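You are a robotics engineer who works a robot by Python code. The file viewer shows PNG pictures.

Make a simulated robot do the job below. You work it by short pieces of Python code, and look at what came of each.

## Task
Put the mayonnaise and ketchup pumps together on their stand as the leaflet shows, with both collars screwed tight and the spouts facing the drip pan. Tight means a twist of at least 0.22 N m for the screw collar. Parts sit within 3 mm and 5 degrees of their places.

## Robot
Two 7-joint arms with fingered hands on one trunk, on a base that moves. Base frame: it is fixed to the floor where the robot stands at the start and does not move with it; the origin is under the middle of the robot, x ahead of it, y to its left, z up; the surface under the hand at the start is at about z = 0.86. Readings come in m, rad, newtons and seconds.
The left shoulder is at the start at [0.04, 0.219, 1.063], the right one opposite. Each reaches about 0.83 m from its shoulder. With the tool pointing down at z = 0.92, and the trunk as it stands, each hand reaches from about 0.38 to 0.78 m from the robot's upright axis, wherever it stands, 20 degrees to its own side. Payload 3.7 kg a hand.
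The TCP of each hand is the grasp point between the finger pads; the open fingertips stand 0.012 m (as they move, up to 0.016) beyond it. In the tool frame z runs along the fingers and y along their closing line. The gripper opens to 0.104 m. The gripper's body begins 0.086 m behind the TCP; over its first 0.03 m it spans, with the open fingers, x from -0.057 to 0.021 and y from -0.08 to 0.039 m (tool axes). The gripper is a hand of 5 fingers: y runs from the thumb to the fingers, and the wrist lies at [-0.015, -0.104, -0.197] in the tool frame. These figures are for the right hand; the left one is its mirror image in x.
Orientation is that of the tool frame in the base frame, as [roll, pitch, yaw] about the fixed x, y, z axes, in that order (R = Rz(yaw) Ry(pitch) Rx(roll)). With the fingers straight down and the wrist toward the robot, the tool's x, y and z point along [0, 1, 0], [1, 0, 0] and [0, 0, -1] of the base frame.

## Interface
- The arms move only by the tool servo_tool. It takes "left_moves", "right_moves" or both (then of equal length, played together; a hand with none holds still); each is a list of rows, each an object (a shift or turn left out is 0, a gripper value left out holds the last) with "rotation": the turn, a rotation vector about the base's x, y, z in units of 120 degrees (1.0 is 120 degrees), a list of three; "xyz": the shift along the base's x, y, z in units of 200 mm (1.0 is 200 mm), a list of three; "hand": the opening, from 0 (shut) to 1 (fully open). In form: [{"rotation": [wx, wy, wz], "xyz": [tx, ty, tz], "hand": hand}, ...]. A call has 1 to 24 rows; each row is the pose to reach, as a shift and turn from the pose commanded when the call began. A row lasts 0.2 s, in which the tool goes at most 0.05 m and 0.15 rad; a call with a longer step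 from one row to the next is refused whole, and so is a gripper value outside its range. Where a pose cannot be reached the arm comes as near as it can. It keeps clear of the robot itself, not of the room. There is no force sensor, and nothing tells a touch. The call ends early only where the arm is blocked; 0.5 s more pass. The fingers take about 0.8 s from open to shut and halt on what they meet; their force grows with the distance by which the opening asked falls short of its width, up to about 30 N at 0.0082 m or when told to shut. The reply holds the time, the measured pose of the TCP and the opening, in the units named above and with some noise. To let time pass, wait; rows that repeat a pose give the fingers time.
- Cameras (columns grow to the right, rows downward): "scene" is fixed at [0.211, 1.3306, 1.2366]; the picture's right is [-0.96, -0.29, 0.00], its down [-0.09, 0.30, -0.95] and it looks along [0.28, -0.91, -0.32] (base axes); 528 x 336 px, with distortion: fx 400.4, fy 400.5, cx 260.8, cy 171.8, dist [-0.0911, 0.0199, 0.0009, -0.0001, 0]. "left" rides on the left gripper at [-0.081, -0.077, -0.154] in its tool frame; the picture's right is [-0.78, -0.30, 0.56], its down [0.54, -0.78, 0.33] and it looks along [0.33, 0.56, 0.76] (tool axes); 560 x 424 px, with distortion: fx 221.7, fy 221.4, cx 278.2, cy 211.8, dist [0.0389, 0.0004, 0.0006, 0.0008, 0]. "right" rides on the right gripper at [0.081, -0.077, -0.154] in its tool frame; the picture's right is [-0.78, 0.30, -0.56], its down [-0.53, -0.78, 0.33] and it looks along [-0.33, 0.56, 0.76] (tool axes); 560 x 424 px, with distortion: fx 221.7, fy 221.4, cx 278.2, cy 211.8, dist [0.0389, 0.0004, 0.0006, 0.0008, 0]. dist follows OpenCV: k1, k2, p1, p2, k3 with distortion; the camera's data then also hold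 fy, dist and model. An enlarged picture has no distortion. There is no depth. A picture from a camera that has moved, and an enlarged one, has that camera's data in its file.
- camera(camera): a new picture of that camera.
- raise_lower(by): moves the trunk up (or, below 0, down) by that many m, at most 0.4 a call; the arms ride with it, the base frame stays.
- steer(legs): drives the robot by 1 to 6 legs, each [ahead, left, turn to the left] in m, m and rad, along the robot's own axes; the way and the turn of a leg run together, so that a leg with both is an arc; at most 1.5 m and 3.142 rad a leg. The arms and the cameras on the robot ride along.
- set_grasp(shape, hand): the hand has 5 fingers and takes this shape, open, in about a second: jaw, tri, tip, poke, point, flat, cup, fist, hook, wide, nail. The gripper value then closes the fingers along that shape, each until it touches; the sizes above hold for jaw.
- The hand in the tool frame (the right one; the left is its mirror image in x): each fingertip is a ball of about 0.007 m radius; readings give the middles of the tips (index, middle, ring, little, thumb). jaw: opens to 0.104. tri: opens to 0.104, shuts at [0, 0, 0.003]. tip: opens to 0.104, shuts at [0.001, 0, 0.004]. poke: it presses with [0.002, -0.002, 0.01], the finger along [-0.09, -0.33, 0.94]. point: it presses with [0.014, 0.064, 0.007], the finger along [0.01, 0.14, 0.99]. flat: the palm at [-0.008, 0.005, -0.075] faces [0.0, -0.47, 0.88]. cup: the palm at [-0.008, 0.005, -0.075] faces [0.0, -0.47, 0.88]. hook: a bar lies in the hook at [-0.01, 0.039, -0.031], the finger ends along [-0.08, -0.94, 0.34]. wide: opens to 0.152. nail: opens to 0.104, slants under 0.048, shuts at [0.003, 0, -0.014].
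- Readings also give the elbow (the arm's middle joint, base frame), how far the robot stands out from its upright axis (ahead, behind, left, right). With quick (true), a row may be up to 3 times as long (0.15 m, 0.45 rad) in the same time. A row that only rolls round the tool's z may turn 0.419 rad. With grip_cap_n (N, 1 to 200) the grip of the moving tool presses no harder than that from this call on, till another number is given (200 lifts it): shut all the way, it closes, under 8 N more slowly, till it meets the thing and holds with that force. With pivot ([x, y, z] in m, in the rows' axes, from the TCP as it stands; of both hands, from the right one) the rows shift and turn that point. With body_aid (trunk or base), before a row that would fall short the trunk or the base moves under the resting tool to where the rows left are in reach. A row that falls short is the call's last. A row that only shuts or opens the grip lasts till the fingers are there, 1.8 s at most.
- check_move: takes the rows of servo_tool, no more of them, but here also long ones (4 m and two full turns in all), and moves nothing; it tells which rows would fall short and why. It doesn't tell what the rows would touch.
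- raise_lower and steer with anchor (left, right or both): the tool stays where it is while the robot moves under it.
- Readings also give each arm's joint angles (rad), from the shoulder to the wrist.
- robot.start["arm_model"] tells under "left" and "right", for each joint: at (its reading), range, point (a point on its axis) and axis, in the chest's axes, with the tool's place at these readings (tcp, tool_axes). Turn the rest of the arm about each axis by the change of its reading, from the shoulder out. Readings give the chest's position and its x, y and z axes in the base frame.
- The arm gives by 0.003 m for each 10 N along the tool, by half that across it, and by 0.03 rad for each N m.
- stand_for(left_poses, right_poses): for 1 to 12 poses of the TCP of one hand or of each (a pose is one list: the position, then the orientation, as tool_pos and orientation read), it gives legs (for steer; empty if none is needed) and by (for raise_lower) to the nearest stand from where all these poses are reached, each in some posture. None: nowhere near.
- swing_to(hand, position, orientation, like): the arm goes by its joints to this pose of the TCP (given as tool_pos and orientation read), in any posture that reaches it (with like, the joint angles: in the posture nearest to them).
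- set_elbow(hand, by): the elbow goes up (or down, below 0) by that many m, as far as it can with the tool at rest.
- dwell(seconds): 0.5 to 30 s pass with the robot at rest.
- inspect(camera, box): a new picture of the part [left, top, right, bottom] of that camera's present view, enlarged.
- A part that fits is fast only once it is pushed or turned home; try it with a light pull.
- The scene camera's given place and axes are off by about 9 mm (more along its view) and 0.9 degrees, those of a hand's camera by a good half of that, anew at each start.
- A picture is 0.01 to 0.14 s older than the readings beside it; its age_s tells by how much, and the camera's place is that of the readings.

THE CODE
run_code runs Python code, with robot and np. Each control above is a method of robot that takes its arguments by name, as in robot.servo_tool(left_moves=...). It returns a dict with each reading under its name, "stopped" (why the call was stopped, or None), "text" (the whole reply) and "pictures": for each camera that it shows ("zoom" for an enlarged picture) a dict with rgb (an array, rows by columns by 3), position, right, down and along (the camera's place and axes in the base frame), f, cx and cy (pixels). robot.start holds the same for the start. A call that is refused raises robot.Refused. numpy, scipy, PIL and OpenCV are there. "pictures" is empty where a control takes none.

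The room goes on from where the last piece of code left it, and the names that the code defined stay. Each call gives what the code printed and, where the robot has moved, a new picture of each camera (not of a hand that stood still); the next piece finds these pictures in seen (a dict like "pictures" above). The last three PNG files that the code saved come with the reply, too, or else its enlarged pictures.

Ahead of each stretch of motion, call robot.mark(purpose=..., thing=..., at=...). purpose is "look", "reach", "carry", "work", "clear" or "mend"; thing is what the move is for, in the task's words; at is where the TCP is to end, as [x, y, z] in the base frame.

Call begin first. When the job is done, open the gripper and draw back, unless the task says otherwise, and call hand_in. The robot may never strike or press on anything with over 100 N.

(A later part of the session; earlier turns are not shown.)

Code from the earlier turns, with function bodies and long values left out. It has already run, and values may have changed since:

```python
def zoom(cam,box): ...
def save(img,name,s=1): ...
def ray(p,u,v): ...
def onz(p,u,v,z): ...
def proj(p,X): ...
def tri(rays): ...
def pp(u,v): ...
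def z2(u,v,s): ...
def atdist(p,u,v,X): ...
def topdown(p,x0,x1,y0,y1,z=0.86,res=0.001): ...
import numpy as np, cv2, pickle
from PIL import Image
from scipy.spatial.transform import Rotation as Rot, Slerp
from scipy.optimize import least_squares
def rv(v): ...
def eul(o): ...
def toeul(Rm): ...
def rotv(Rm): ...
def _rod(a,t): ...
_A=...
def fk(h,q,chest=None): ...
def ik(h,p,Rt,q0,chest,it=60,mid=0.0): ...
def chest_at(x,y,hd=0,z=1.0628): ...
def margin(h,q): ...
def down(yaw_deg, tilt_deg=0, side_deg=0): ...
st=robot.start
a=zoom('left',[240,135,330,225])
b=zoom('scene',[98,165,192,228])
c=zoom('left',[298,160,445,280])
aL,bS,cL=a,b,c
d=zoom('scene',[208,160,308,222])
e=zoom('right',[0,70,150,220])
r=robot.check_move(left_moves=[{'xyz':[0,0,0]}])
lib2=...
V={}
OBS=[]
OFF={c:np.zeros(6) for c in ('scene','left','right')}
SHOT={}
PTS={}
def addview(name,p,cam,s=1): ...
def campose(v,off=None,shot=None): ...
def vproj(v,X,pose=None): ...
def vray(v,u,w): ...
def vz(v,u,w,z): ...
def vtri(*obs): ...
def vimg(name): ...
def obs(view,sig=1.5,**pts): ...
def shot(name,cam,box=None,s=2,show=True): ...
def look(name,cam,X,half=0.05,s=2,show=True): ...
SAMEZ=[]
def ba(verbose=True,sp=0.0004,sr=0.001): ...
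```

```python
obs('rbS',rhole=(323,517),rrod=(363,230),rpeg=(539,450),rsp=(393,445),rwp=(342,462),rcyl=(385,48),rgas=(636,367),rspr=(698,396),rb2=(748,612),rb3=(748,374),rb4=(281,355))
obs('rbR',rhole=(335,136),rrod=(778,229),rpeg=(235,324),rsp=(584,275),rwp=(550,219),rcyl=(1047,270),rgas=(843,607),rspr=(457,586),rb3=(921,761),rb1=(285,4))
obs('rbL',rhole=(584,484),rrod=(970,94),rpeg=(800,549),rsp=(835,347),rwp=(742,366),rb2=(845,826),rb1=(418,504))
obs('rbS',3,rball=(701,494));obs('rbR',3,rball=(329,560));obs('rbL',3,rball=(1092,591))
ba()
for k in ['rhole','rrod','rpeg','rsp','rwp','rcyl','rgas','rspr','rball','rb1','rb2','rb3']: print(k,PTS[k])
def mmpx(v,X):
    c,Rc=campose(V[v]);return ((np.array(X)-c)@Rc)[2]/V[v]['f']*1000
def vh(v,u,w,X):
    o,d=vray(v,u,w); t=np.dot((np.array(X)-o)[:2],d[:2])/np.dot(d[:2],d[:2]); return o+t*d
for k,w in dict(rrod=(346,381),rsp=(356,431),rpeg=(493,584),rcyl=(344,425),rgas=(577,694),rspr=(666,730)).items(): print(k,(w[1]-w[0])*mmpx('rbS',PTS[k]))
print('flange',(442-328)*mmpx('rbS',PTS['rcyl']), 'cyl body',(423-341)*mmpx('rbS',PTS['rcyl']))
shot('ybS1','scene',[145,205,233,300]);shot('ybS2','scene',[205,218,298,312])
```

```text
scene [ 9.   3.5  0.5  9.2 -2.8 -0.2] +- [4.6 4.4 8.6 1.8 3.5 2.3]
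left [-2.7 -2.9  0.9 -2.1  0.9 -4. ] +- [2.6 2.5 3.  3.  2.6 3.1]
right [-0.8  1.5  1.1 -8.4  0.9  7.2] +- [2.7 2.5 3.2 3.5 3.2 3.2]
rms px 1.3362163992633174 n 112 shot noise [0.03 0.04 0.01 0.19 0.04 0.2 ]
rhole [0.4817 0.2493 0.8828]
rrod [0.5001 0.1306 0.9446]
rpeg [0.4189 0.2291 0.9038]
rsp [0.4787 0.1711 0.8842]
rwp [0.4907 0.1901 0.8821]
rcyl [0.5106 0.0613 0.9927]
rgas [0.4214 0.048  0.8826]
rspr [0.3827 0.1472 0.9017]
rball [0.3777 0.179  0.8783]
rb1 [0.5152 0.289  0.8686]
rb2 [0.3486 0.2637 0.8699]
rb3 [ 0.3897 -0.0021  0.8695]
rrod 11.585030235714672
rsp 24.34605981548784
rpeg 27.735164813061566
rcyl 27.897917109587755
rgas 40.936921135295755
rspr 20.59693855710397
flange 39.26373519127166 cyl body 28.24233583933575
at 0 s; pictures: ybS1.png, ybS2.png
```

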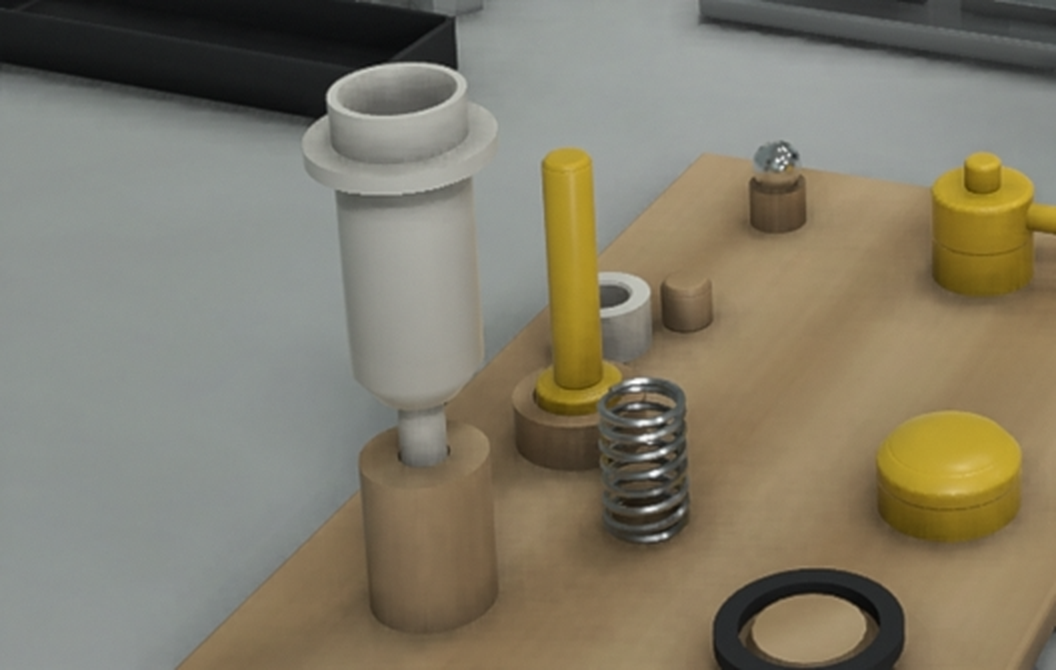

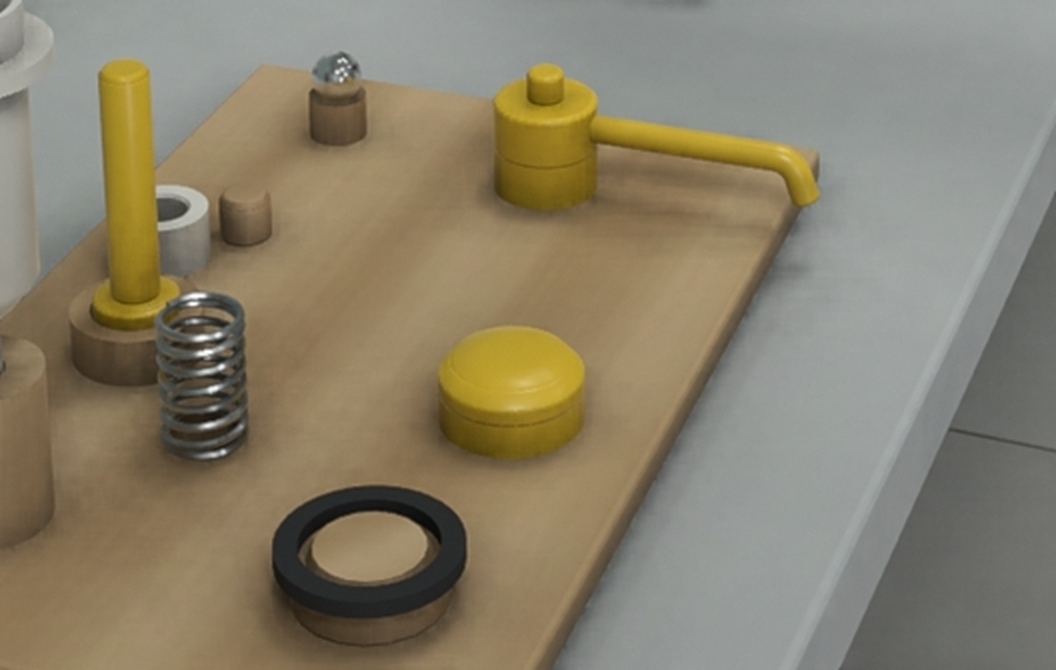

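```python
shot('h1','scene',[265,0,405,90]);shot('h2','scene',[340,60,528,336],s=2.5)
print(vh('h2',*vproj('h2',[0.1,0.1,0.9])[0],[0.1,0.1,0.9]))
im=vimg('h2')
for x in (0,0.05,0.1,0.15,0.2,0.25,0.3):
    uv=vproj('h2',[[x,0.0,z] for z in np.arange(0.2,1.21,0.1)])
    for u in uv: cv2.circle(im,(int(u[0]),int(u[1])),2,(255,0,0),-1)
save(im,'h2.png')
print(robot.stand_for(left_poses=[[0.71,0.609,0.875,*toeul(down(-93.5))],[0.4435,0.43,0.89,*toeul(down(-3.5))]])['text'])
print(robot.stand_for(left_poses=[[0.71,0.609,0.875,*toeul(down(86.5))],[0.4435,0.43,0.89,*toeul(down(-3.5))]])['text'])
```

```text
[0.1 0.1 0.9]
legs: [[0.15, 0.525, 0.0], [0.0, 0.0, -0.262]]
by: 0.0
legs: [[0.225, 0.0, 0.0], [0.0, 0.0, -0.262]]
by: 0.1
at 0 s; pictures: scene, h1.png, h2.png
```

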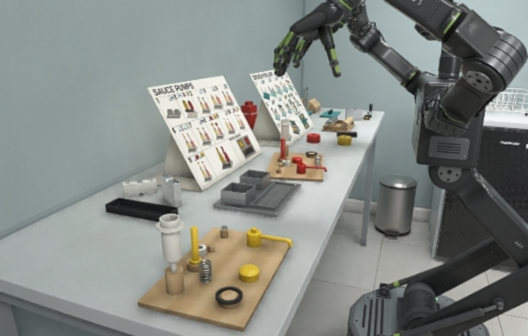

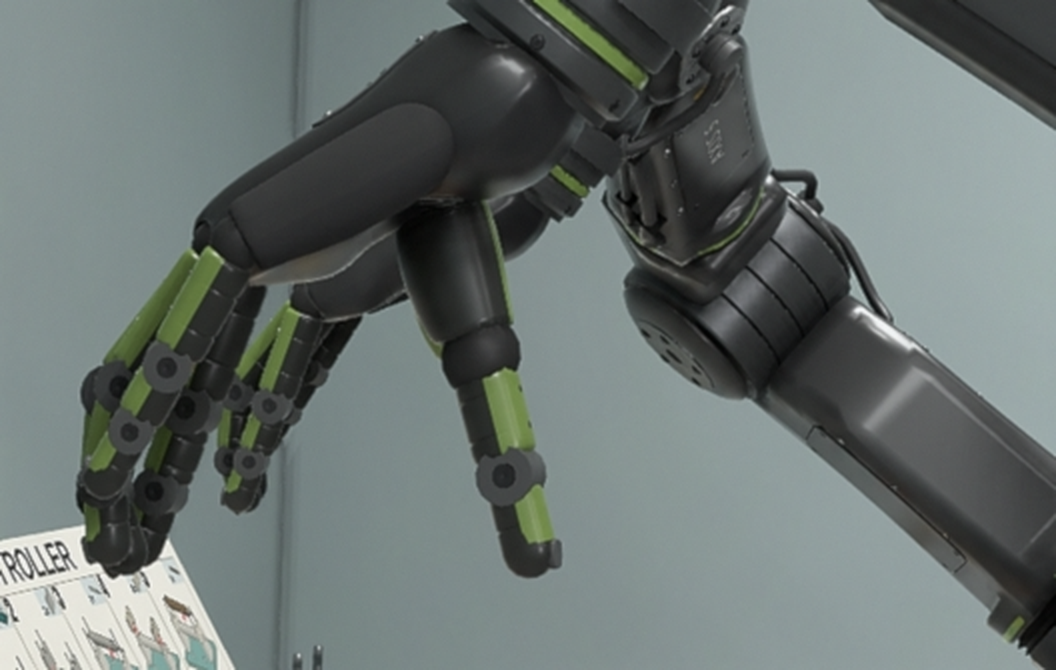

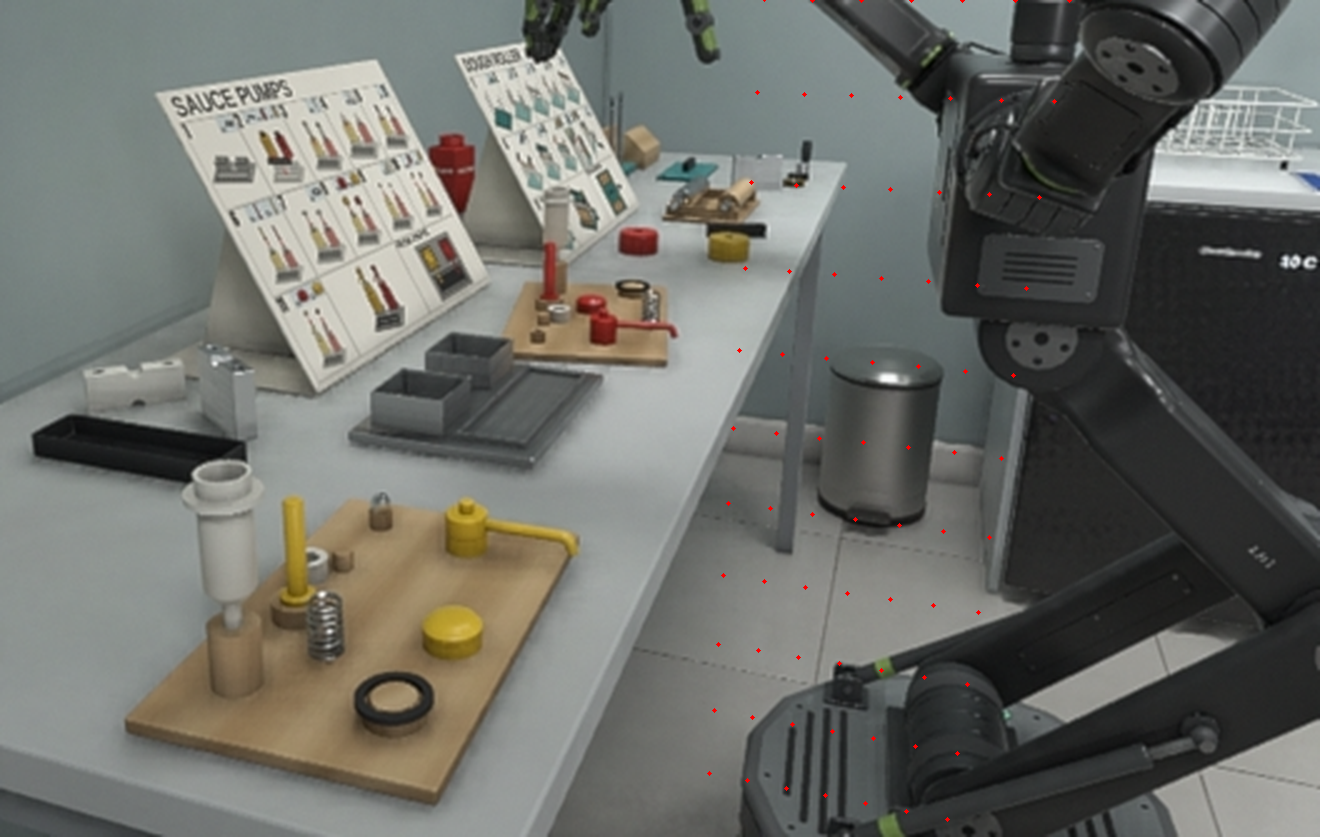

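```python
def vy(v,u,w,y):
    o,d=vray(v,u,w);return o+d*(y-o[1])/d[1]
pL=np.array(st['left_tool_pos']);RL=eul(st['left_orientation'])
for nm,(u,w,xx) in dict(lk=(222,245,.043),lp=(165,367,.043+.008),ld=(130,432,.043+.008),lt=(103,482,.043),rp=(114,385,0.028+.008),tb=(450,210,0),tm=(480,355,0),ti=(505,475,.008),tt=(528,552,0),fl1=(447,5,.015),fl2=(640,130,.015),back=(370,70,.015),back2=(260,165,.015),palm=(330,275,.03),heel=(520,195,.03)).items():
    print(nm,RL.T@(vy('h1',u,w,pL[1]+xx)-pL))
lib3=r'''
from scipy.spatial import cKDTree
ST=dict(robot.start);CMD={};HAND={'left':1.0,'right':1.0};LOG=[]
def meas(h): return np.array(ST[h+'_tool_pos'],float),eul(ST[h+'_orientation'])
def sync(*hs):
    for h in hs or ('left','right'): CMD[h]=meas(h)
def upd(r):
    for k,v in r.items():
        if k!='pictures': ST[k]=v
    LOG.append({k:v for k,v in r.items() if k!='pictures'})
    if r.get('stopped'): print('STOPPED:',r['stopped'])
    return r
def chest(): return (np.array(ST['chest position'],float),Rot.from_matrix(np.array(ST['chest axes']).T).as_matrix())
def W(p,R=None,g=None,v=0.045,b=0.03,w=0.135): return dict(p=None if p is None else np.array(p,float),R=R,g=g,v=v,b=b,w=w)
def dense(h,wps,start=None):
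    p0,R0=CMD[h] if start is None else start
    P=[p0];Rs=[R0];G=[HAND[h]];Vv=[];B=[0];Ww=[]
    for w in wps:
        P.append(P[-1] if w['p'] is None else w['p']);Rs.append(Rs[-1] if w['R'] is None else w['R']);G.append(G[-1] if w['g'] is None else w['g']);Vv.append(w['v']);B.append(w['b']);Ww.append(w['w'])
    n=len(wps);N=60;out=[]
    Ls=[np.linalg.norm(P[i+1]-P[i]) for i in range(n)]
    bl=[0]+[min(B[i],0.48*Ls[i-1],0.48*Ls[i]) for i in range(1,n)]+[0]
    for i in range(n):
        dr=rotv(Rs[i+1]@Rs[i].T)
        for k in range(0 if i==0 else 1,N+1):
            t=k/N;p=P[i]+t*(P[i+1]-P[i]);s=t*Ls[i]
            for j,sg in ((i,s),(i+1,s-Ls[i])):
                if bl[j]>1e-5 and abs(sg)<bl[j]:
                    u=(sg/bl[j]+1)/2;A=P[j]-(P[j]-P[j-1])/Ls[j-1]*bl[j];C=P[j]+(P[j+1]-P[j])/Ls[j]*bl[j]
                    p=(1-u)**2*A+2*u*(1-u)*P[j]+u*u*C
            out.append((p,rv(dr*t)@Rs[i],G[i]+t*(G[i+1]-G[i]),Vv[i],Ww[i]))
    return out
def timed(D,acc=0.02):
    n=len(D)
    dp=np.array([np.linalg.norm(D[i+1][0]-D[i][0]) for i in range(n-1)]);da=np.array([np.linalg.norm(rotv(D[i+1][1]@D[i][1].T)) for i in range(n-1)]);dg=np.array([abs(D[i+1][2]-D[i][2]) for i in range(n-1)])
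    ds=np.maximum.reduce([dp,da/3.0,dg*0.12])+1e-9
    dt0=np.maximum.reduce([dp/np.array([d[3] for d in D[1:]]),da/np.array([d[4] for d in D[1:]]),dg/0.3])+1e-9
    vm=ds/dt0;v=np.r_[0.004,np.minimum(vm[:-1],vm[1:]),0.003]
    for i in range(1,n): v[i]=min(v[i],np.sqrt(v[i-1]**2+2*acc*ds[i-1]))
    for i in range(n-2,-1,-1): v[i]=min(v[i],np.sqrt(v[i+1]**2+2*acc*ds[i]))
    return np.r_[0,np.cumsum(np.maximum(dt0,ds/((v[:-1]+v[1:])/2)))]
def sample(D,T,n):
    out=[]
    for t in np.linspace(0,T[-1],n+1)[1:]:
        i=min(np.searchsorted(T,t,side='right')-1,len(D)-2);u=np.clip((t-T[i])/(T[i+1]-T[i]),0,1)
        out.append((D[i][0]+u*(D[i+1][0]-D[i][0]),rv(u*rotv(D[i+1][1]@D[i][1].T))@D[i][1],D[i][2]+u*(D[i+1][2]-D[i][2])))
    return out
def plan(left=None,right=None,start=None):
    Ds={h:dense(h,w,None if start is None else start[h]) for h,w in (('left',left),('right',right)) if w}
    Ts={h:timed(D) for h,D in Ds.items()}
    n=max(1,int(np.ceil(max(T[-1] for T in Ts.values()))))
    return {h:sample(Ds[h],Ts[h],n) for h in Ds}
def rows(h,poses):
    p0,R0=CMD[h]
    return [dict(xyz=((p-p0)/0.2).tolist(),rotation=(rotv(Rm@R0.T)/np.radians(120)).tolist(),hand=float(np.clip(g,0,1))) for p,Rm,g in poses]
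def report(*hs):
    for h in hs or ('left','right'):
        p,Rm=meas(h);print(h,'p',p,'err mm',np.round((p-CMD[h][0])*1000,1),'mrad',np.round(rotv(Rm@CMD[h][1].T)*1000,1),'w',ST[h+'_width'],'q',np.round(ST[h+'_joint angles'],2),'elb',np.round(ST[h+'_elbow'],3))
def play(PL,quiet=False,**kw):
    n=len(next(iter(PL.values())));k=int(np.ceil(n/24));ed=np.linspace(0,n,k+1).round().astype(int)
    for a,b in zip(ed[:-1],ed[1:]):
        r=upd(robot.servo_tool(**{h+'_moves':rows(h,PL[h][a:b]) for h in PL},**kw))
        for h in PL: CMD[h]=PL[h][b-1][:2];HAND[h]=PL[h][b-1][2]
        if r.get('stopped'):
            print(r['text']);report(*PL);sync(*PL);raise RuntimeError('stopped')
    if not quiet: report(*PL)
    return r
def move(left=None,right=None,quiet=False,**kw): return play(plan(left,right),quiet,**kw)
def grip(left=None,right=None,quiet=False,**kw):
    return play({h:[(CMD[h][0],CMD[h][1],g)] for h,g in (('left',left),('right',right)) if g is not None},quiet,**kw)
def check(PL):
    n=len(next(iter(PL.values())));idx=np.unique(np.linspace(0,n-1,min(n,24)).round().astype(int))
    t=robot.check_move(**{h+'_moves':rows(h,[PL[h][i] for i in idx]) for h in PL})['text']
    print(n,'rows:',' | '.join(l for l in t.split('\n') if 'fingertips' not in l))
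def mark(purpose,thing,at): robot.mark(purpose=purpose,thing=thing,at=[round(float(x),4) for x in at])
def seg(a,b,r,n=None):
    a=np.array(a,float);b=np.array(b,float);n=n or max(2,int(np.linalg.norm(b-a)/(0.6*r))+1)
    return [np.r_[a+(b-a)*t,r] for t in np.linspace(0,1,n)]
def handsph(h,width=0.104):
    S=[];t=width/2+0.007
    for x,z,xk in ((0.006,0.003,0.016),(-0.011,0.004,-0.006),(-0.028,0,-0.027),(-0.043,-0.018,-0.045)):
        pip=[(x+xk)/2,0.040+0.4*t,z-0.042]
        S+=seg([x,t,z],pip,0.009)+seg(pip,[xk,0.036,-0.082],0.01)+seg([xk,0.03,-0.088],[xk*0.6-0.006,-0.035,-0.125],0.016)
    S+=seg([0,-t,0.002],[0,-0.022-0.4*t,-0.05],0.009)+seg([0,-0.022-0.4*t,-0.055],[0,-0.038,-0.09],0.015)
    S+=seg([-0.015,-0.045,-0.12],[-0.015,-0.06,-0.138],0.036)+seg([-0.015,-0.07,-0.152],[-0.015,-0.104,-0.197],0.042)
    S+=[np.r_[0.081,-0.077,-0.154,0.025]]
    S=np.array(S)
    if h=='left': S[:,0]*=-1
    return S
def armsph(pts): return np.array(seg(pts[1],pts[3],0.055)+seg(pts[3],pts[5],0.048))
def quad(a,b,c,d,res=0.008):
    a,b,c,d=map(np.array,(a,b,c,d));n=int(np.linalg.norm(b-a)/res)+2;m=int(np.linalg.norm(d-a)/res)+2
    return np.array([(a+(b-a)*u)*(1-v)+(d+(c-d)*u)*v for u in np.linspace(0,1,n) for v in np.linspace(0,1,m)])
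def cylpts(c,r,z0,z1,res=0.003):
    n=int(2*np.pi*r/res)+4;o=[[c[0]+r*np.cos(a),c[1]+r*np.sin(a),z] for a in np.linspace(0,2*np.pi,n,endpoint=False) for z in np.linspace(z0,z1,int((z1-z0)/res)+2)]
    o+=[[c[0]+r*f*np.cos(a),c[1]+r*f*np.sin(a),z1] for f in (0,.35,.7) for a in np.linspace(0,2*np.pi,n,endpoint=False)]
    return np.array(o)
def boxpts(c,sx,sy,z0,z1,yaw,res=0.004):
    Rz=rv([0,0,np.radians(yaw)]);C=[np.r_[c[0],c[1],0]+Rz@np.array([a*sx/2,b*sy/2,0]) for a,b in((1,1),(1,-1),(-1,-1),(-1,1))];u=np.array([0,0,1.])
    return np.vstack([quad(*[x+u*z1 for x in C],res=res)]+[quad(C[i]+u*z0,C[i-1]+u*z0,C[i-1]+u*z1,C[i]+u*z1,res=res) for i in range(4)])
OBST={};_T={}
def setob(n,P): OBST[n]=P;_T[n]=cKDTree(P)
def delob(n): OBST.pop(n,None);_T.pop(n,None)
def clearance(S,skip=()):
    return {n:float((T.query(S[:,:3])[0]-S[:,3]).min()) for n,T in _T.items() if n not in skip}
def sim(PL,ch=None,q0=None,skip=(),lim=0.03,mid=0.05):
    ch=ch or chest();res={};SP={}
    for h,poses in PL.items():
        q=np.array(ST[h+'_joint angles']) if q0 is None else q0[h];worst={};em=0;mm=9;SP[h]=[]
        for i,(p,Rm,g) in enumerate(poses):
            q,e,pts=ik(h,p,Rm,q,ch,it=20,mid=mid);em=max(em,e);mm=min(mm,margin(h,q))
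            Hs=handsph(h,g*0.104);Hs[:,:3]=Hs[:,:3]@Rm.T+p;As=armsph(pts);SP[h].append(np.vstack([Hs,As]))
            for tag,S in (('hand',Hs),('arm',As)):
                for n,d in clearance(S,skip).items():
                    if d<worst.get((tag,n),(9,))[0]: worst[(tag,n)]=(round(d,3),i)
        print(h,'ikerr %.4f margin %.2f'%(em,mm),'q',np.round(q,2),'elb',np.round(pts[3],2),{k:v for k,v in worst.items() if v[0]<lim});res[h]=q
    if len(PL)==2:
        print('hand-hand',min((np.linalg.norm(a[:,None,:3]-b[None,:,:3],axis=2)-a[:,None,3]-b[None,:,3]).min() for a,b in zip(SP['left'],SP['right'])).round(3))
    return res
'''
open('lib3.py','w').write(lib3); exec(lib3); sync()
setob('leaf1',np.vstack([quad([0.637,0.445,0.86],[0.602,0.018,0.86],[0.752,0.006,1.122],[0.787,0.433,1.122]),quad([0.83,0.42,0.86],[0.797,0.01,0.86],[0.73,0.015,1.07],[0.763,0.425,1.07])]))
setob('leaf2',np.vstack([quad([0.535,-0.076,0.86],[0.515,-0.51,0.86],[0.665,-0.517,1.122],[0.685,-0.083,1.122]),quad([0.728,-0.09,0.86],[0.708,-0.51,0.86],[0.64,-0.507,1.07],[0.66,-0.087,1.07])]))
setob('wall',quad([0.84,-0.7,0.86],[0.925,0.9,0.86],[0.925,0.9,1.5],[0.84,-0.7,1.5],0.015))
setob('blk2',boxpts([0.681,0.5205],0.085,0.018,0.86,0.922,-39.6));setob('blk1',boxpts([0.785,0.5],0.085,0.018,0.86,0.896,40.7))
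setob('ycyl',cylpts([0.50,0.86],0.02,0.86,0.995));setob('rcyl',cylpts(PTS['rcyl'],0.02,0.86,0.995))
for rx,ry,rz in ((0.11,0.45,0),(0.11,0.45,0.08),(0.13,0.40,0.08),(0.09,0.45,0.05)):
    ch=chest_at(rx,ry,0,1.0628+rz);sh=np.array([rx,ry,rz]);s0={h:(CMD[h][0]+sh,CMD[h][1]) for h in CMD}
    PL=plan(left=[W([0.70,0.62,1.0],down(-93.5),0.7),W([0.70,0.609,0.875]),W([0.70,0.609,0.97]),W([0.4435,0.44,0.97],down(-3.5)),W([0.4435,0.44,0.886])],start=s0)
    print(rx,ry,rz);sim(PL,ch)
```

```text
lk [ 0.0429  0.0231 -0.0818]
lp [ 0.0509  0.0367 -0.0496]
ld [ 0.0509  0.0464 -0.0321]
lt [ 0.0429  0.0562 -0.018 ]
rp [ 0.0358  0.0552 -0.0445]
tb [-0.     -0.0332 -0.0919]
tm [ 0.     -0.0437 -0.0527]
ti [ 0.0081 -0.0537 -0.0199]
tt [ 0.0001 -0.0606  0.0019]
fl1 [ 0.0149 -0.0318 -0.1439]
fl2 [ 0.0151 -0.0859 -0.1111]
back [ 0.0149 -0.0113 -0.128 ]
back2 [ 0.0149  0.0189 -0.1038]
palm [ 0.0299 -0.005  -0.074 ]
heel [ 0.03   -0.0563 -0.0943]
0.11 0.45 0
left ikerr 0.1026 margin 0.03 q [-0.94  2.53  1.38  2.47  1.4  -1.23  1.83] elb [0.37 0.83 1.22] {('hand', 'blk2'): (0.015, 15)}
0.11 0.45 0.08
left ikerr 0.1030 margin 0.03 q [-1.1   2.54  1.01  2.43  0.95 -1.06  1.93] elb [0.4  0.83 1.26] {('hand', 'blk2'): (0.015, 15)}
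0.13 0.4 0.08
left ikerr 0.0958 margin 0.03 q [-0.92  2.53  0.83  2.44  1.04 -0.92  1.89] elb [0.39 0.79 1.3 ] {('hand', 'blk2'): (0.015, 15)}
0.09 0.45 0.05
left ikerr 0.0932 margin 0.03 q [-1.11  2.54  1.1   2.44  0.98 -1.14  1.92] elb [0.38 0.83 1.23] {('hand', 'blk2'): (0.015, 15)}
at 0 s; pictures: none, as the robot has not moved
```

```python
import time
def follow(h,poses,ch,q0,mid=0.08):
    q=np.array(q0);em=0;mm=9
    for p,Rm,*_ in poses:
        q,e,pts=ik(h,p,Rm,q,ch,it=14,mid=mid);em=max(em,e);mm=min(mm,margin(h,q))
        if e>0.02: break
    return em,mm,q
def lin(a,b,n): 
    dr=rotv(b[1]@a[1].T);return [(a[0]+(b[0]-a[0])*t,rv(dr*t)@a[1]) for t in np.linspace(0,1,n+1)[1:]]
def chain(ps,n=5):
    o=[]
    for a,b in zip(ps[:-1],ps[1:]): o+=lin((np.array(a[0]),a[1]),(np.array(b[0]),b[1]),n)
    return o
t=time.time();out=[]
for h,hp in (('left',-93.5),('left',86.5),('right',86.5)):
  for rx in (0.0,0.05,0.1,0.15):
    for ry in (0.15,0.3,0.45,0.6,0.75):
      for hd in (-20,0,20):
        for rz in (0,):
            ch=chest_at(rx,ry,np.radians(hd),1.0628+rz);s0=(ch[1]@CMD[h][0]+[rx,ry,rz],ch[1]@CMD[h][1])
            pk=(np.array([0.70,0.609,0.875]),down(hp))
            wr=pk[0]+pk[1]@np.array([0.015 if h=='left' else -0.015,-0.104,-0.197]);shp=ch[0]+ch[1]@np.array([0.04,0.219 if h=='left' else -0.219,0])
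            if np.linalg.norm(wr-shp)>0.605: continue
            e,m,q=follow(h,chain([s0,pk,([0.4435,0.44,0.886],down(-3.5))]),ch,ST[h+'_joint angles'])
            if e<0.003: out.append((round(m,2),h,hp,rx,ry,hd,rz,round(np.linalg.norm(wr-shp),3)))
print(time.time()-t)
for o in sorted(out,reverse=True)[:30]: print(o)
```

```text
1.6031999588012695
at 0 s; pictures: none, as the robot has not moved
```

```python
rng=np.random.default_rng(0)
def bestik(h,p,Rm,ch,n=8):
    m=_A[h];best=None;sols=[]
    for k in range(n):
        q0=m['lo']+(m['hi']-m['lo'])*(0.2+0.6*rng.random(7))
        q,e,pts=ik(h,np.array(p),Rm,q0,ch,it=60,mid=0.1)
        if e<0.002: sols.append((margin(h,q),q,pts))
    return sorted(sols,key=lambda s:-s[0])
ch=chest_at(0,0)
for hdg in (-120,-90,-60,-30,0,30,60,90):
    s=''
    for x in (0.3,0.35,0.4,0.45,0.5,0.55,0.6,0.65):
        so=bestik('left',[x,0.05,0.886],down(hdg),ch,5)
        s+=' %5.2f'%(so[0][0] if so else -1)
    print(hdg,s)
for so in bestik('left',[0.45,0.0,0.886],down(0),ch,10): print(np.round(so[0],2),np.round(so[1],2),np.round(so[2][3],2))
print()
for so in bestik('left',[0.57,0.15,0.886],down(-93),ch,10): print(np.round(so[0],2),np.round(so[1],2),np.round(so[2][3],2))
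```

```text
-120  -1.00 -1.00  0.56  0.70 -1.00  0.37 -1.00 -1.00
-90  -1.00 -1.00  0.52  0.53  0.67  0.79  0.60 -1.00
-60  -1.00  0.19  0.38  0.57 -1.00  0.93  0.68  0.55
-30  -1.00 -1.00  0.25  0.43  0.63  0.62  0.87  0.75
0  -1.00 -1.00  0.26  0.40  0.60 -1.00  0.47  0.65
30  -1.00 -1.00 -1.00  0.20 -1.00  0.27 -1.00 -1.00
60  -1.00  0.43 -1.00 -1.00 -1.00 -1.00 -1.00  0.21
90  -1.00 -1.00  0.25  0.23 -1.00 -1.00 -1.00 -1.00
0.53 [ 1.97  0.3  -1.92  1.99 -1.97  1.29 -1.36] [0.33 0.29 1.18]

0.52 [ 1.44  0.53 -1.22  1.02  1.92 -1.49 -1.15] [0.32 0.36 1.04]
at 0 s; pictures: none, as the robot has not moved
```

```python
lib4=r'''
def _isect(pts,axs):
    return tri(list(zip(pts,axs)))
for h in _A:
    m=_A[h];m['S'],e1=_isect(m['pt'][:3],m['ax'][:3]);m['W'],e2=_isect(m['pt'][4:],m['ax'][4:]);m['wt']=m['R'].T@(m['W']-m['tcp'])
    qs=np.linspace(0.3,2.52,400);Ws=np.array([_rod(m['ax'][3],q-m['at'][3])@(m['W']-m['pt'][3])+m['pt'][3] for q in qs]);ds=np.linalg.norm(Ws-m['S'],axis=1)
    k=int(np.argmax(ds));m['q4s']=qs[k:];m['d4']=ds[k:]
    m['err']=(e1,e2)
def _ang(a,u,v):
    u=u-a*(u@a)[...,None];v=v-a*(v@a)[...,None]
    return np.arctan2(np.cross(u,v)@a,(u*v).sum(-1))
def _dec(ax,Rm):
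    # Rm (n,3,3) = rot(a1,t1) rot(a2,t2) rot(a3,t3); returns (2,n,3)
    a1,a2,a3=ax;n=len(Rm);qv=Rm@a3;c=a1@a2
    al=(c*(a2@a3)-qv@a1)/(c*c-1);be=(c*(qv@a1)-a2@a3)/(c*c-1);cr=np.cross(a1,a2)
    g=np.sqrt(np.maximum(0,(1-al**2-be**2-2*al*be*c)/(cr@cr)));out=[]
    for sg in (1,-1):
        z=al[:,None]*a1+be[:,None]*a2+sg*g[:,None]*cr
        t2=_ang(a2,np.tile(a3,(n,1)),z);t1=_ang(a1,z,qv)
        Rr=(Rot.from_rotvec(t1[:,None]*a1)*Rot.from_rotvec(t2[:,None]*a2)).as_matrix().transpose(0,2,1)@Rm
        u=np.cross(a3,a2);t3=_ang(a3,np.tile(u,(n,1)),Rr@u);out.append(np.stack([t1,t2,t3],1))
    return np.array(out)
def aik(h,p,Rt,ch,n=72):
    m=_A[h];p=ch[1].T@(np.array(p)-ch[0]);Rt=ch[1].T@Rt;Wp=p+Rt@m['wt'];d=np.linalg.norm(Wp-m['S'])
    if d>m['d4'][0] or d<m['d4'][-1]: return np.zeros((0,7)),np.zeros(0),np.zeros((0,3))
    q4=np.interp(-d,-m['d4'],m['q4s']);R4=_rod(m['ax'][3],q4-m['at'][3]);W0=R4@(m['W']-m['pt'][3])+m['pt'][3]-m['S'];u0=W0/np.linalg.norm(W0);u=(Wp-m['S'])/d
    cr=np.cross(u0,u);Ra=rv(cr/(np.linalg.norm(cr)+1e-12)*np.arctan2(np.linalg.norm(cr),u0@u))
    Ru=Rot.from_rotvec(np.linspace(0,2*np.pi,n,endpoint=False)[:,None]*u).as_matrix()@Ra
    E=(Ru@(m['pt'][3]-m['S'])+m['S'])@ch[1].T+ch[0]
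    A=_dec(m['ax'][:3],Ru);B=_dec(m['ax'][4:],(Ru@R4).transpose(0,2,1)@Rt@m['R'].T)
    Q=np.vstack([np.hstack([a,np.full((n,1),q4-m['at'][3]),b]) for a in A for b in B])+m['at'];E=np.vstack([E]*4)
    mid=(m['lo']+m['hi'])/2;Q=(Q-mid+np.pi)%(2*np.pi)-np.pi+mid
    mg=np.minimum(Q-m['lo'],m['hi']-Q).min(1);ok=mg>0.0
    return Q[ok],mg[ok],E[ok]
def follow(h,poses,ch,q0,step=0.45,n=72):
    # widest-margin continuous path; returns margin and joint path
    Qp=np.array([q0]);val=np.array([9.0]);back=[];Qs=[];acc=np.array([0.])
    for i,ps in enumerate(poses):
        Q,mg,E=aik(h,ps[0],ps[1],ch,n)
        if not len(Q): return -1-i/100,None
        D=np.abs(Q[:,None]-Qp[None]).max(2);c=np.where(D<step,np.minimum(val[None],mg[:,None]),-1)
        sc=c-0.02*(acc[None]+D);j=sc.argmax(1);ar=np.arange(len(Q));val=c[ar,j];acc=acc[j]+D[ar,j]
        if val.max()<0: return -2-i/100,None
        back.append(j);Qs.append(Q);Qp=Q
    j=int((val-0.02*acc).argmax());best=val[j];path=[]
    for Q,b in zip(Qs[::-1],back[::-1]): path.append(Q[j]);j=b[j]
    return best,np.array(path[::-1])
'''
open('lib4.py','w').write(lib4); exec(lib4)
print(_A['left']['err'],_A['left']['d4'][[0,-1]],_A['left']['q4s'][0],_A['left']['wt'])
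ch=chest_at(0,0)
Q,mg,E=aik('left',[0.45,0,0.886],down(0),ch);print(len(Q),fk('left',Q[0],ch)[:2])
for yy in (0.05,0.25,0.45):
  print('left hand y',yy)
  for hdg in (-150,-120,-90,-60,-30,0,30,60,90):
    s=''
    for x in (0.3,0.35,0.4,0.45,0.5,0.55,0.6,0.65,0.7):
        Q,mg,E=aik('left',[x,yy,0.886],down(hdg),ch)
        s+=' %5.2f'%(mg.max() if len(mg) else -1)
    print('%4d'%hdg,s)
```

```text
([2.6885824740933402e-05, 2.080371884333863e-05, 7.77618330614484e-06], [3.6949672148085015e-05, 4.391472178588905e-05, 2.9975779742199374e-05]) [0.6092 0.2258] 0.3 [ 0.015  -0.1045 -0.1973]
48 (array([0.45 , 0.   , 0.886]), array([[ 0.,  1.,  0.],
       [ 1., -0., -0.],
       [-0.,  0., -1.]]))
left hand y 0.05
-150   0.58  0.66  0.59  0.50  0.35 -1.00 -1.00 -1.00 -1.00
-120   0.41  0.60  0.80  0.75  0.66  0.53 -1.00 -1.00 -1.00
 -90   0.20  0.39  0.59  0.80  0.86  0.84  0.67 -1.00 -1.00
 -60   0.02  0.19  0.38  0.57  0.79  0.96  0.84  0.67 -1.00
 -30  -1.00  0.08  0.25  0.43  0.63  0.85  0.87  0.75  0.56
   0  -1.00  0.10  0.26  0.43  0.61  0.74  0.77  0.68  0.52
  30   0.13  0.25  0.40  0.52  0.54  0.57  0.57  0.50  0.30
  60   0.33  0.42  0.45  0.42  0.42  0.41  0.36  0.22 -1.00
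  90   0.38  0.37  0.35  0.34  0.29  0.23 -1.00 -1.00 -1.00
left hand y 0.25
-150   0.44  0.41  0.36  0.32  0.22 -1.00 -1.00 -1.00 -1.00
-120   0.44  0.57  0.55  0.53  0.45  0.32 -1.00 -1.00 -1.00
 -90   0.30  0.47  0.67  0.74  0.72  0.68  0.55 -1.00 -1.00
 -60   0.11  0.27  0.45  0.64  0.85  0.89  0.86  0.67 -1.00
 -30  -1.00  0.07  0.25  0.43  0.63  0.84  1.02  1.00  0.67
   0  -1.00 -1.00  0.12  0.30  0.50  0.71  0.89  0.92  0.93
  30  -1.00 -1.00  0.13  0.31  0.51  0.60  0.67  0.74  0.79
  60  -1.00  0.08  0.26  0.38  0.41  0.43  0.50  0.52  0.52
  90   0.10  0.27  0.30  0.27  0.31  0.33  0.33  0.34 -1.00
left hand y 0.45
-150   0.41  0.35  0.25  0.12 -1.00 -1.00 -1.00 -1.00 -1.00
-120   0.48  0.43  0.31  0.18 -1.00 -1.00 -1.00 -1.00 -1.00
 -90   0.63  0.63  0.52  0.43  0.36 -1.00 -1.00 -1.00 -1.00
 -60   0.66  0.79  0.82  0.70  0.70  0.67 -1.00 -1.00 -1.00
 -30   0.45  0.56  0.70  0.86  0.94  0.93  0.89  0.35 -1.00
   0   0.24  0.35  0.49  0.64  0.82  0.97  1.02  0.89 -1.00
  30   0.09  0.22  0.37  0.53  0.72  0.82  0.84  0.88  0.55
  60   0.07  0.22  0.39  0.51  0.49  0.55  0.63  0.67 -1.00
  90   0.18  0.35  0.43  0.35  0.34  0.38  0.42 -1.00 -1.00
at 0 s; pictures: none, as the robot has not moved
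```

```python
t=time.time();out=[]
for h,hp in (('left',-93.5),('left',86.5),('right',86.5)):
  for rx in (0.05,0.08,0.11,0.14):
    for ry in (0.25,0.35,0.45,0.55,0.65):
      for hd in (-20,0,20):
        for rz in (0,0.12):
            ch=chest_at(rx,ry,np.radians(hd),1.0628+rz);s0=(ch[1]@CMD[h][0]+[rx,ry,rz],ch[1]@CMD[h][1])
            pk=(np.array([0.70,0.609,0.875]),down(hp))
            if not len(aik(h,*pk,ch,24)[0]): continue
            m,qp=follow(h,chain([s0,pk,([0.4435,0.44,0.886],down(-3.5))],10),ch,ST[h+'_joint angles'],n=48)
            out.append((round(m,2),h,hp,rx,ry,hd,rz,None if qp is None else np.round(qp[-1],1)))
print(time.time()-t)
for o in sorted(out,key=lambda o:-o[0])[:25]: print(o)
print(len(out))
```

```text
3.667809009552002
(-1.15, 'left', 86.5, 0.14, 0.25, -20, 0, None)
(-1.15, 'left', 86.5, 0.14, 0.25, -20, 0.12, None)
(-1.15, 'left', 86.5, 0.14, 0.35, -20, 0, None)
(-1.16, 'left', -93.5, 0.11, 0.35, -20, 0, None)
(-1.16, 'left', -93.5, 0.14, 0.25, -20, 0, None)
(-1.16, 'left', -93.5, 0.14, 0.35, -20, 0, None)
(-1.16, 'left', -93.5, 0.14, 0.35, -20, 0.12, None)
(-1.16, 'left', -93.5, 0.14, 0.45, -20, 0, None)
(-1.16, 'left', 86.5, 0.11, 0.25, -20, 0, None)
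(-1.16, 'left', 86.5, 0.11, 0.25, -20, 0.12, None)
(-1.16, 'left', 86.5, 0.11, 0.35, -20, 0, None)
(-1.16, 'left', 86.5, 0.14, 0.35, -20, 0.12, None)
(-1.17, 'left', -93.5, 0.08, 0.35, -20, 0, None)
(-1.17, 'left', -93.5, 0.11, 0.25, -20, 0, None)
(-1.17, 'left', -93.5, 0.11, 0.25, -20, 0.12, None)
(-1.17, 'left', -93.5, 0.11, 0.35, -20, 0.12, None)
(-1.17, 'left', -93.5, 0.11, 0.45, -20, 0, None)
(-1.17, 'left', -93.5, 0.14, 0.25, -20, 0.12, None)
(-1.17, 'left', -93.5, 0.14, 0.45, -20, 0.12, None)
(-1.17, 'left', 86.5, 0.08, 0.25, -20, 0, None)
(-1.17, 'left', 86.5, 0.08, 0.25, -20, 0.12, None)
(-1.17, 'left', 86.5, 0.08, 0.35, -20, 0, None)
(-1.17, 'left', 86.5, 0.11, 0.35, -20, 0.12, None)
(-1.17, 'left', 86.5, 0.14, 0.45, -20, 0, None)
(-1.18, 'left', -93.5, 0.08, 0.35, -20, 0.12, None)
168
at 0 s; pictures: none, as the robot has not moved
```

```python
print([o[:7] for o in out if o[0]<-2][:40])
rx,ry,rz,hd=0.11,0.45,0.0,0
ch=chest_at(rx,ry,np.radians(hd),1.0628+rz);h='left';s0=(ch[1]@CMD[h][0]+[rx,ry,rz],ch[1]@CMD[h][1])
pk=(np.array([0.70,0.609,0.875]),down(-93.5))
ps=chain([s0,pk,([0.4435,0.44,0.886],down(-3.5))],10)
for i in (0,4,9,14,19):
    Q,mg,E=aik(h,*ps[i],ch,24);print(i)
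    for q,m,e in zip(Q,mg,E): print('   ',np.round(q,2),round(m,2),np.round(e,2))
```

```text
-93.5, 0.11, 0.65, -20, 0.12), (-2.07, 'left', -93.5, 0.11, 0.65, 0, 0), (-2.07, 'left', -93.5, 0.11, 0.65, 0, 0.12), (-2.08, 'left', -93.5, 0.14, 0.25, 0, 0), (-2.08, 'left', -93.5, 0.14, 0.25, 0, 0.12), (-2.09, 'left', -93.5, 0.14, 0.35, 0, 0), (-2.08, 'left', -93.5, 0.14, 0.35, 0, 0.12), (-2.09, 'left', -93.5, 0.14, 0.45, 0, 0), (-2.08, 'left', -93.5, 0.14, 0.45, 0, 0.12), (-2.13, 'left', -93.5, 0.14, 0.55, -20, 0), (-2.09, 'left', -93.5, 0.14, 0.55, -20, 0.12), (-2.08, 'left', -93.5, 0.14, 0.55, 0, 0)]
0
    [ 2.95  0.03  2.22  1.61 -2.37 -1.16 -1.29] 0.01 [0.22 0.69 1.37]
    [ 2.8  -0.07  2.02  1.61 -2.16 -1.31 -1.42] 0.17 [0.26 0.66 1.36]
    [ 2.63 -0.13  1.82  1.61 -1.96 -1.48 -1.52] 0.27 [0.31 0.64 1.34]
    [ 2.45 -0.16  1.6   1.61 -1.79 -1.67 -1.58] 0.24 [0.35 0.64 1.31]
    [ 2.26 -0.14  1.39  1.61 -1.62 -1.86 -1.6 ] 0.15 [0.39 0.64 1.27]
    [ 1.65  1.27 -0.61  1.61  1.52 -1.97  0.14] 0.04 [0.25 0.97 1.09]
    [ 2.28  1.37 -1.41  1.61  1.69 -1.78  0.14] 0.23 [0.21 0.97 1.12]
    [2.95 0.03 2.22 1.61 0.77 1.16 1.85] 0.01 [0.22 0.69 1.37]
    [ 2.8  -0.07  2.02  1.61  0.99  1.31  1.72] 0.17 [0.26 0.66 1.36]
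    [ 2.63 -0.13  1.82  1.61  1.18  1.48  1.63] 0.27 [0.31 0.64 1.34]
    [ 2.45 -0.16  1.6   1.61  1.35  1.67  1.57] 0.24 [0.35 0.64 1.31]
    [ 2.26 -0.14  1.39  1.61  1.52  1.86  1.54] 0.15 [0.39 0.64 1.27]
    [ 1.65  1.27 -0.61  1.61 -1.62  1.97 -3.  ] 0.0 [0.25 0.97 1.09]
    [ 0.21  1.99  0.32  1.61  2.04 -1.4   0.02] 0.58 [0.14 0.95 1.2 ]
    [ 0.28  2.16  0.07  1.61  2.25 -1.24 -0.09] 0.4 [0.12 0.93 1.24]
    [ 0.27  2.34 -0.12  1.61  2.48 -1.1  -0.24] 0.22 [0.11 0.89 1.28]
    [ 0.23  2.52 -0.28  1.61  2.75 -1.   -0.43] 0.04 [0.11 0.85 1.32]
    [-0.86  1.77  1.73  1.61  1.69 -1.78  0.14] 0.23 [0.21 0.97 1.12]
    [-0.08  1.83  0.78  1.61  1.86 -1.59  0.09] 0.42 [0.17 0.97 1.16]
    [ 0.27  2.34 -0.12  1.61 -0.66  1.1   2.9 ] 0.1 [0.11 0.89 1.28]
    [ 0.23  2.52 -0.28  1.61 -0.39  1.    2.71] 0.04 [0.11 0.85 1.32]
4
    [ 2.43  1.14 -2.19  1.63  2.18 -1.14 -0.45] 0.37 [0.25 0.95 1.17]
    [ 2.62 -0.02  2.47  1.63 -2.07 -1.22 -1.85] 0.09 [0.32 0.67 1.33]
    [ 2.49 -0.15  2.27  1.63 -1.88 -1.41 -1.93] 0.25 [0.35 0.63 1.31]
    [ 2.33 -0.26  2.05  1.63 -1.7  -1.6  -1.97] 0.14 [0.38 0.6  1.27]
    [ 2.16 -0.32  1.81  1.63 -1.53 -1.79 -1.98] 0.08 [0.41 0.58 1.23]
    [ 1.96 -0.34  1.56  1.63 -1.35 -1.99 -1.96] 0.02 [0.43 0.58 1.18]
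    [ 1.13  0.85 -0.26  1.63  1.44 -1.9  -0.27] 0.11 [0.35 0.9  0.99]
    [ 1.25  1.02 -0.55  1.63  1.62 -1.7  -0.26] 0.31 [0.32 0.93 1.03]
    [ 1.52  1.15 -0.98  1.63  1.79 -1.5  -0.29] 0.5 [0.29 0.95 1.07]
    [ 1.98  1.2  -1.59  1.63  1.97 -1.32 -0.35] 0.69 [0.27 0.96 1.12]
    [ 2.43  1.14 -2.19  1.63 -0.97  1.14  2.69] 0.31 [0.25 0.95 1.17]
    [ 2.62 -0.02  2.47  1.63  1.07  1.22  1.29] 0.09 [0.32 0.67 1.33]
    [ 2.49 -0.15  2.27  1.63  1.26  1.41  1.21] 0.25 [0.35 0.63 1.31]
    [ 2.33 -0.26  2.05  1.63  1.44  1.6   1.17] 0.14 [0.38 0.6  1.27]
    [ 2.16 -0.32  1.81  1.63  1.61  1.79  1.16] 0.08 [0.41 0.58 1.23]
    [ 1.96 -0.34  1.56  1.63  1.79  1.99  1.19] 0.02 [0.43 0.58 1.18]
    [ 1.13  0.85 -0.26  1.63 -1.7   1.9   2.87] 0.11 [0.35 0.9  0.99]
    [ 1.25  1.02 -0.55  1.63 -1.53  1.7   2.88] 0.12 [0.32 0.93 1.03]
    [ 1.52  1.15 -0.98  1.63 -1.35  1.5   2.85] 0.15 [0.29 0.95 1.07]
    [ 1.98  1.2  -1.59  1.63 -1.17  1.32  2.79] 0.21 [0.27 0.96 1.12]
    [-0.71  2.    0.95  1.63  2.18 -1.14 -0.45] 0.44 [0.25 0.95 1.17]
    [-0.45  2.13  0.53  1.63  2.42 -1.   -0.6 ] 0.43 [0.24 0.93 1.22]
    [-0.33  2.3   0.25  1.63  2.71 -0.89 -0.8 ] 0.15 [0.24 0.9  1.26]
    [-0.71  2.    0.95  1.63 -0.97  1.14  2.69] 0.31 [0.25 0.95 1.17]
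    [-0.45  2.13  0.53  1.63 -0.72  1.    2.54] 0.43 [0.24 0.93 1.22]
    [-0.33  2.3   0.25  1.63 -0.43  0.89  2.34] 0.26 [0.24 0.9  1.26]
    [-0.3   2.48  0.04  1.63 -0.09  0.84  2.09] 0.08 [0.24 0.86 1.3 ]
9
    [ 1.61  0.48 -1.64  0.84  2.26 -1.39 -1.34] 0.6 [0.44 0.8  1.07]
    [ 1.72  0.46 -1.93  0.84  2.51 -1.31 -1.42] 0.35 [0.44 0.79 1.1 ]
    [ 1.82  0.41 -2.21  0.84  2.78 -1.26 -1.52] 0.08 [0.44 0.78 1.13]
    [ 1.85 -0.22  2.31  0.84 -1.69 -1.62 -2.11] 0.18 [0.45 0.61 1.14]
    [ 1.77 -0.28  2.05  0.84 -1.45 -1.73 -2.11] 0.12 [0.46 0.6  1.12]
    [ 1.67 -0.31  1.78  0.84 -1.2  -1.84 -2.08] 0.09 [0.46 0.59 1.09]
    [ 1.56 -0.32  1.51  0.84 -0.95 -1.94 -2.03] 0.07 [0.46 0.59 1.06]
    [ 1.18  0.1  -0.02  0.84  0.78 -1.99 -1.37] 0.02 [0.45 0.7  0.96]
    [ 1.2   0.2  -0.27  0.84  1.05 -1.9  -1.3 ] 0.1 [0.45 0.72 0.97]
    [ 1.24  0.29 -0.52  0.84  1.3  -1.8  -1.25] 0.21 [0.44 0.75 0.98]
    [ 1.3   0.37 -0.78  0.84  1.54 -1.69 -1.24] 0.31 [0.44 0.77 1.  ]
    [ 1.39  0.43 -1.06  0.84  1.77 -1.58 -1.25] 0.42 [0.44 0.78 1.02]
    [ 1.5   0.47 -1.35  0.84  2.01 -1.48 -1.28] 0.53 [0.44 0.79 1.05]
    [ 1.61  0.48 -1.64  0.84 -0.88  1.39  1.8 ] 0.62 [0.44 0.8  1.07]
    [ 1.72  0.46 -1.93  0.84 -0.63  1.31  1.72] 0.64 [0.44 0.79 1.1 ]
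    [ 1.82  0.41 -2.21  0.84 -0.36  1.26  1.62] 0.35 [0.44 0.78 1.13]
    [ 1.9   0.34 -2.48  0.84 -0.09  1.23  1.5 ] 0.08 [0.44 0.76 1.15]
    [ 1.85 -0.22  2.31  0.84  1.46  1.62  1.03] 0.18 [0.45 0.61 1.14]
    [ 1.77 -0.28  2.05  0.84  1.69  1.73  1.03] 0.12 [0.46 0.6  1.12]
    [ 1.67 -0.31  1.78  0.84  1.94  1.84  1.06] 0.09 [0.46 0.59 1.09]
    [ 1.56 -0.32  1.51  0.84  2.19  1.94  1.12] 0.07 [0.46 0.59 1.06]
    [ 1.18  0.1  -0.02  0.84 -2.36  1.99  1.77] 0.02 [0.45 0.7  0.96]
    [ 1.2   0.2  -0.27  0.84 -2.09  1.9   1.84] 0.1 [0.45 0.72 0.97]
    [ 1.24  0.29 -0.52  0.84 -1.84  1.8   1.89] 0.21 [0.44 0.75 0.98]
    [ 1.3   0.37 -0.78  0.84 -1.6   1.69  1.9 ] 0.31 [0.44 0.77 1.  ]
    [ 1.39  0.43 -1.06  0.84 -1.37  1.58  1.9 ] 0.42 [0.44 0.78 1.02]
    [ 1.5   0.47 -1.35  0.84 -1.13  1.48  1.86] 0.53 [0.44 0.79 1.05]
14
    [ 1.99  0.72 -2.05  1.98  1.5  -0.67  0.48] 0.51 [0.38 0.86 1.16]
    [ 2.21  0.59 -2.34  1.98  1.63 -0.45  0.48] 0.23 [0.38 0.83 1.21]
    [ 0.73  0.19 -0.34  1.98  0.76 -1.9  -0.07] 0.11 [0.37 0.72 0.84]
    [ 0.83  0.39 -0.52  1.98  0.93 -1.73  0.09] 0.28 [0.38 0.78 0.88]
    [ 0.96  0.56 -0.74  1.98  1.07 -1.54  0.21] 0.47 [0.39 0.82 0.92]
    [ 1.16  0.69 -1.01  1.98  1.19 -1.33  0.3 ] 0.53 [0.39 0.86 0.97]
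    [ 1.43  0.77 -1.34  1.98  1.3  -1.12  0.38] 0.53 [0.39 0.87 1.03]
    [ 1.72  0.78 -1.71  1.98  1.4  -0.9   0.44] 0.53 [0.39 0.88 1.1 ]
    [ 1.99  0.72 -2.05  1.98 -1.64  0.67 -2.66] 0.34 [0.38 0.86 1.16]
    [ 2.21  0.59 -2.34  1.98 -1.51  0.45 -2.66] 0.23 [0.38 0.83 1.21]
    [ 0.96  0.56 -0.74  1.98 -2.07  1.54 -2.93] 0.07 [0.39 0.82 0.92]
    [ 1.16  0.69 -1.01  1.98 -1.95  1.33 -2.84] 0.17 [0.39 0.86 0.97]
    [ 1.43  0.77 -1.34  1.98 -1.85  1.12 -2.76] 0.24 [0.39 0.87 1.03]
    [ 1.72  0.78 -1.71  1.98 -1.75  0.9  -2.7 ] 0.3 [0.39 0.88 1.1 ]
    [-1.15  2.42  1.09  1.98  1.5  -0.67  0.48] 0.01 [0.38 0.86 1.16]
    [-0.93  2.55  0.8   1.98  1.63 -0.45  0.48] 0.02 [0.38 0.83 1.21]
    [-1.15  2.42  1.09  1.98 -1.64  0.67 -2.66] 0.01 [0.38 0.86 1.16]
    [-0.93  2.55  0.8   1.98 -1.51  0.45 -2.66] 0.02 [0.38 0.83 1.21]
19
    [ 2.26  0.13 -2.01  2.32  1.27 -1.19  2.19] 0.19 [0.4  0.69 1.26]
    [ 2.46  0.01 -2.15  2.32  1.32 -0.96  2.27] 0.19 [0.36 0.65 1.3 ]
    [ 2.65 -0.12 -2.26  2.32  1.35 -0.71  2.35] 0.19 [0.31 0.61 1.33]
    [ 2.82 -0.28 -2.35  2.32  1.36 -0.47  2.44] 0.12 [0.26 0.56 1.35]
    [ 1.57  0.26 -1.49  2.32  1.02 -1.87  1.89] 0.13 [0.46 0.73 1.07]
    [ 1.81  0.25 -1.68  2.32  1.12 -1.66  2.01] 0.19 [0.45 0.73 1.14]
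    [ 2.04  0.21 -1.85  2.32  1.21 -1.43  2.11] 0.19 [0.43 0.71 1.2 ]
    [ 2.26  0.13 -2.01  2.32 -1.87  1.19 -0.95] 0.19 [0.4  0.69 1.26]
    [ 2.46  0.01 -2.15  2.32 -1.82  0.96 -0.87] 0.19 [0.36 0.65 1.3 ]
    [ 2.65 -0.12 -2.26  2.32 -1.79  0.71 -0.79] 0.19 [0.31 0.61 1.33]
    [ 2.82 -0.28 -2.35  2.32 -1.78  0.47 -0.7 ] 0.12 [0.26 0.56 1.35]
    [ 1.57  0.26 -1.49  2.32 -2.13  1.87 -1.25] 0.13 [0.46 0.73 1.07]
    [ 1.81  0.25 -1.68  2.32 -2.02  1.66 -1.13] 0.19 [0.45 0.73 1.14]
    [ 2.04  0.21 -1.85  2.32 -1.93  1.43 -1.03] 0.19 [0.43 0.71 1.2 ]
at 0 s; pictures: none, as the robot has not moved
```

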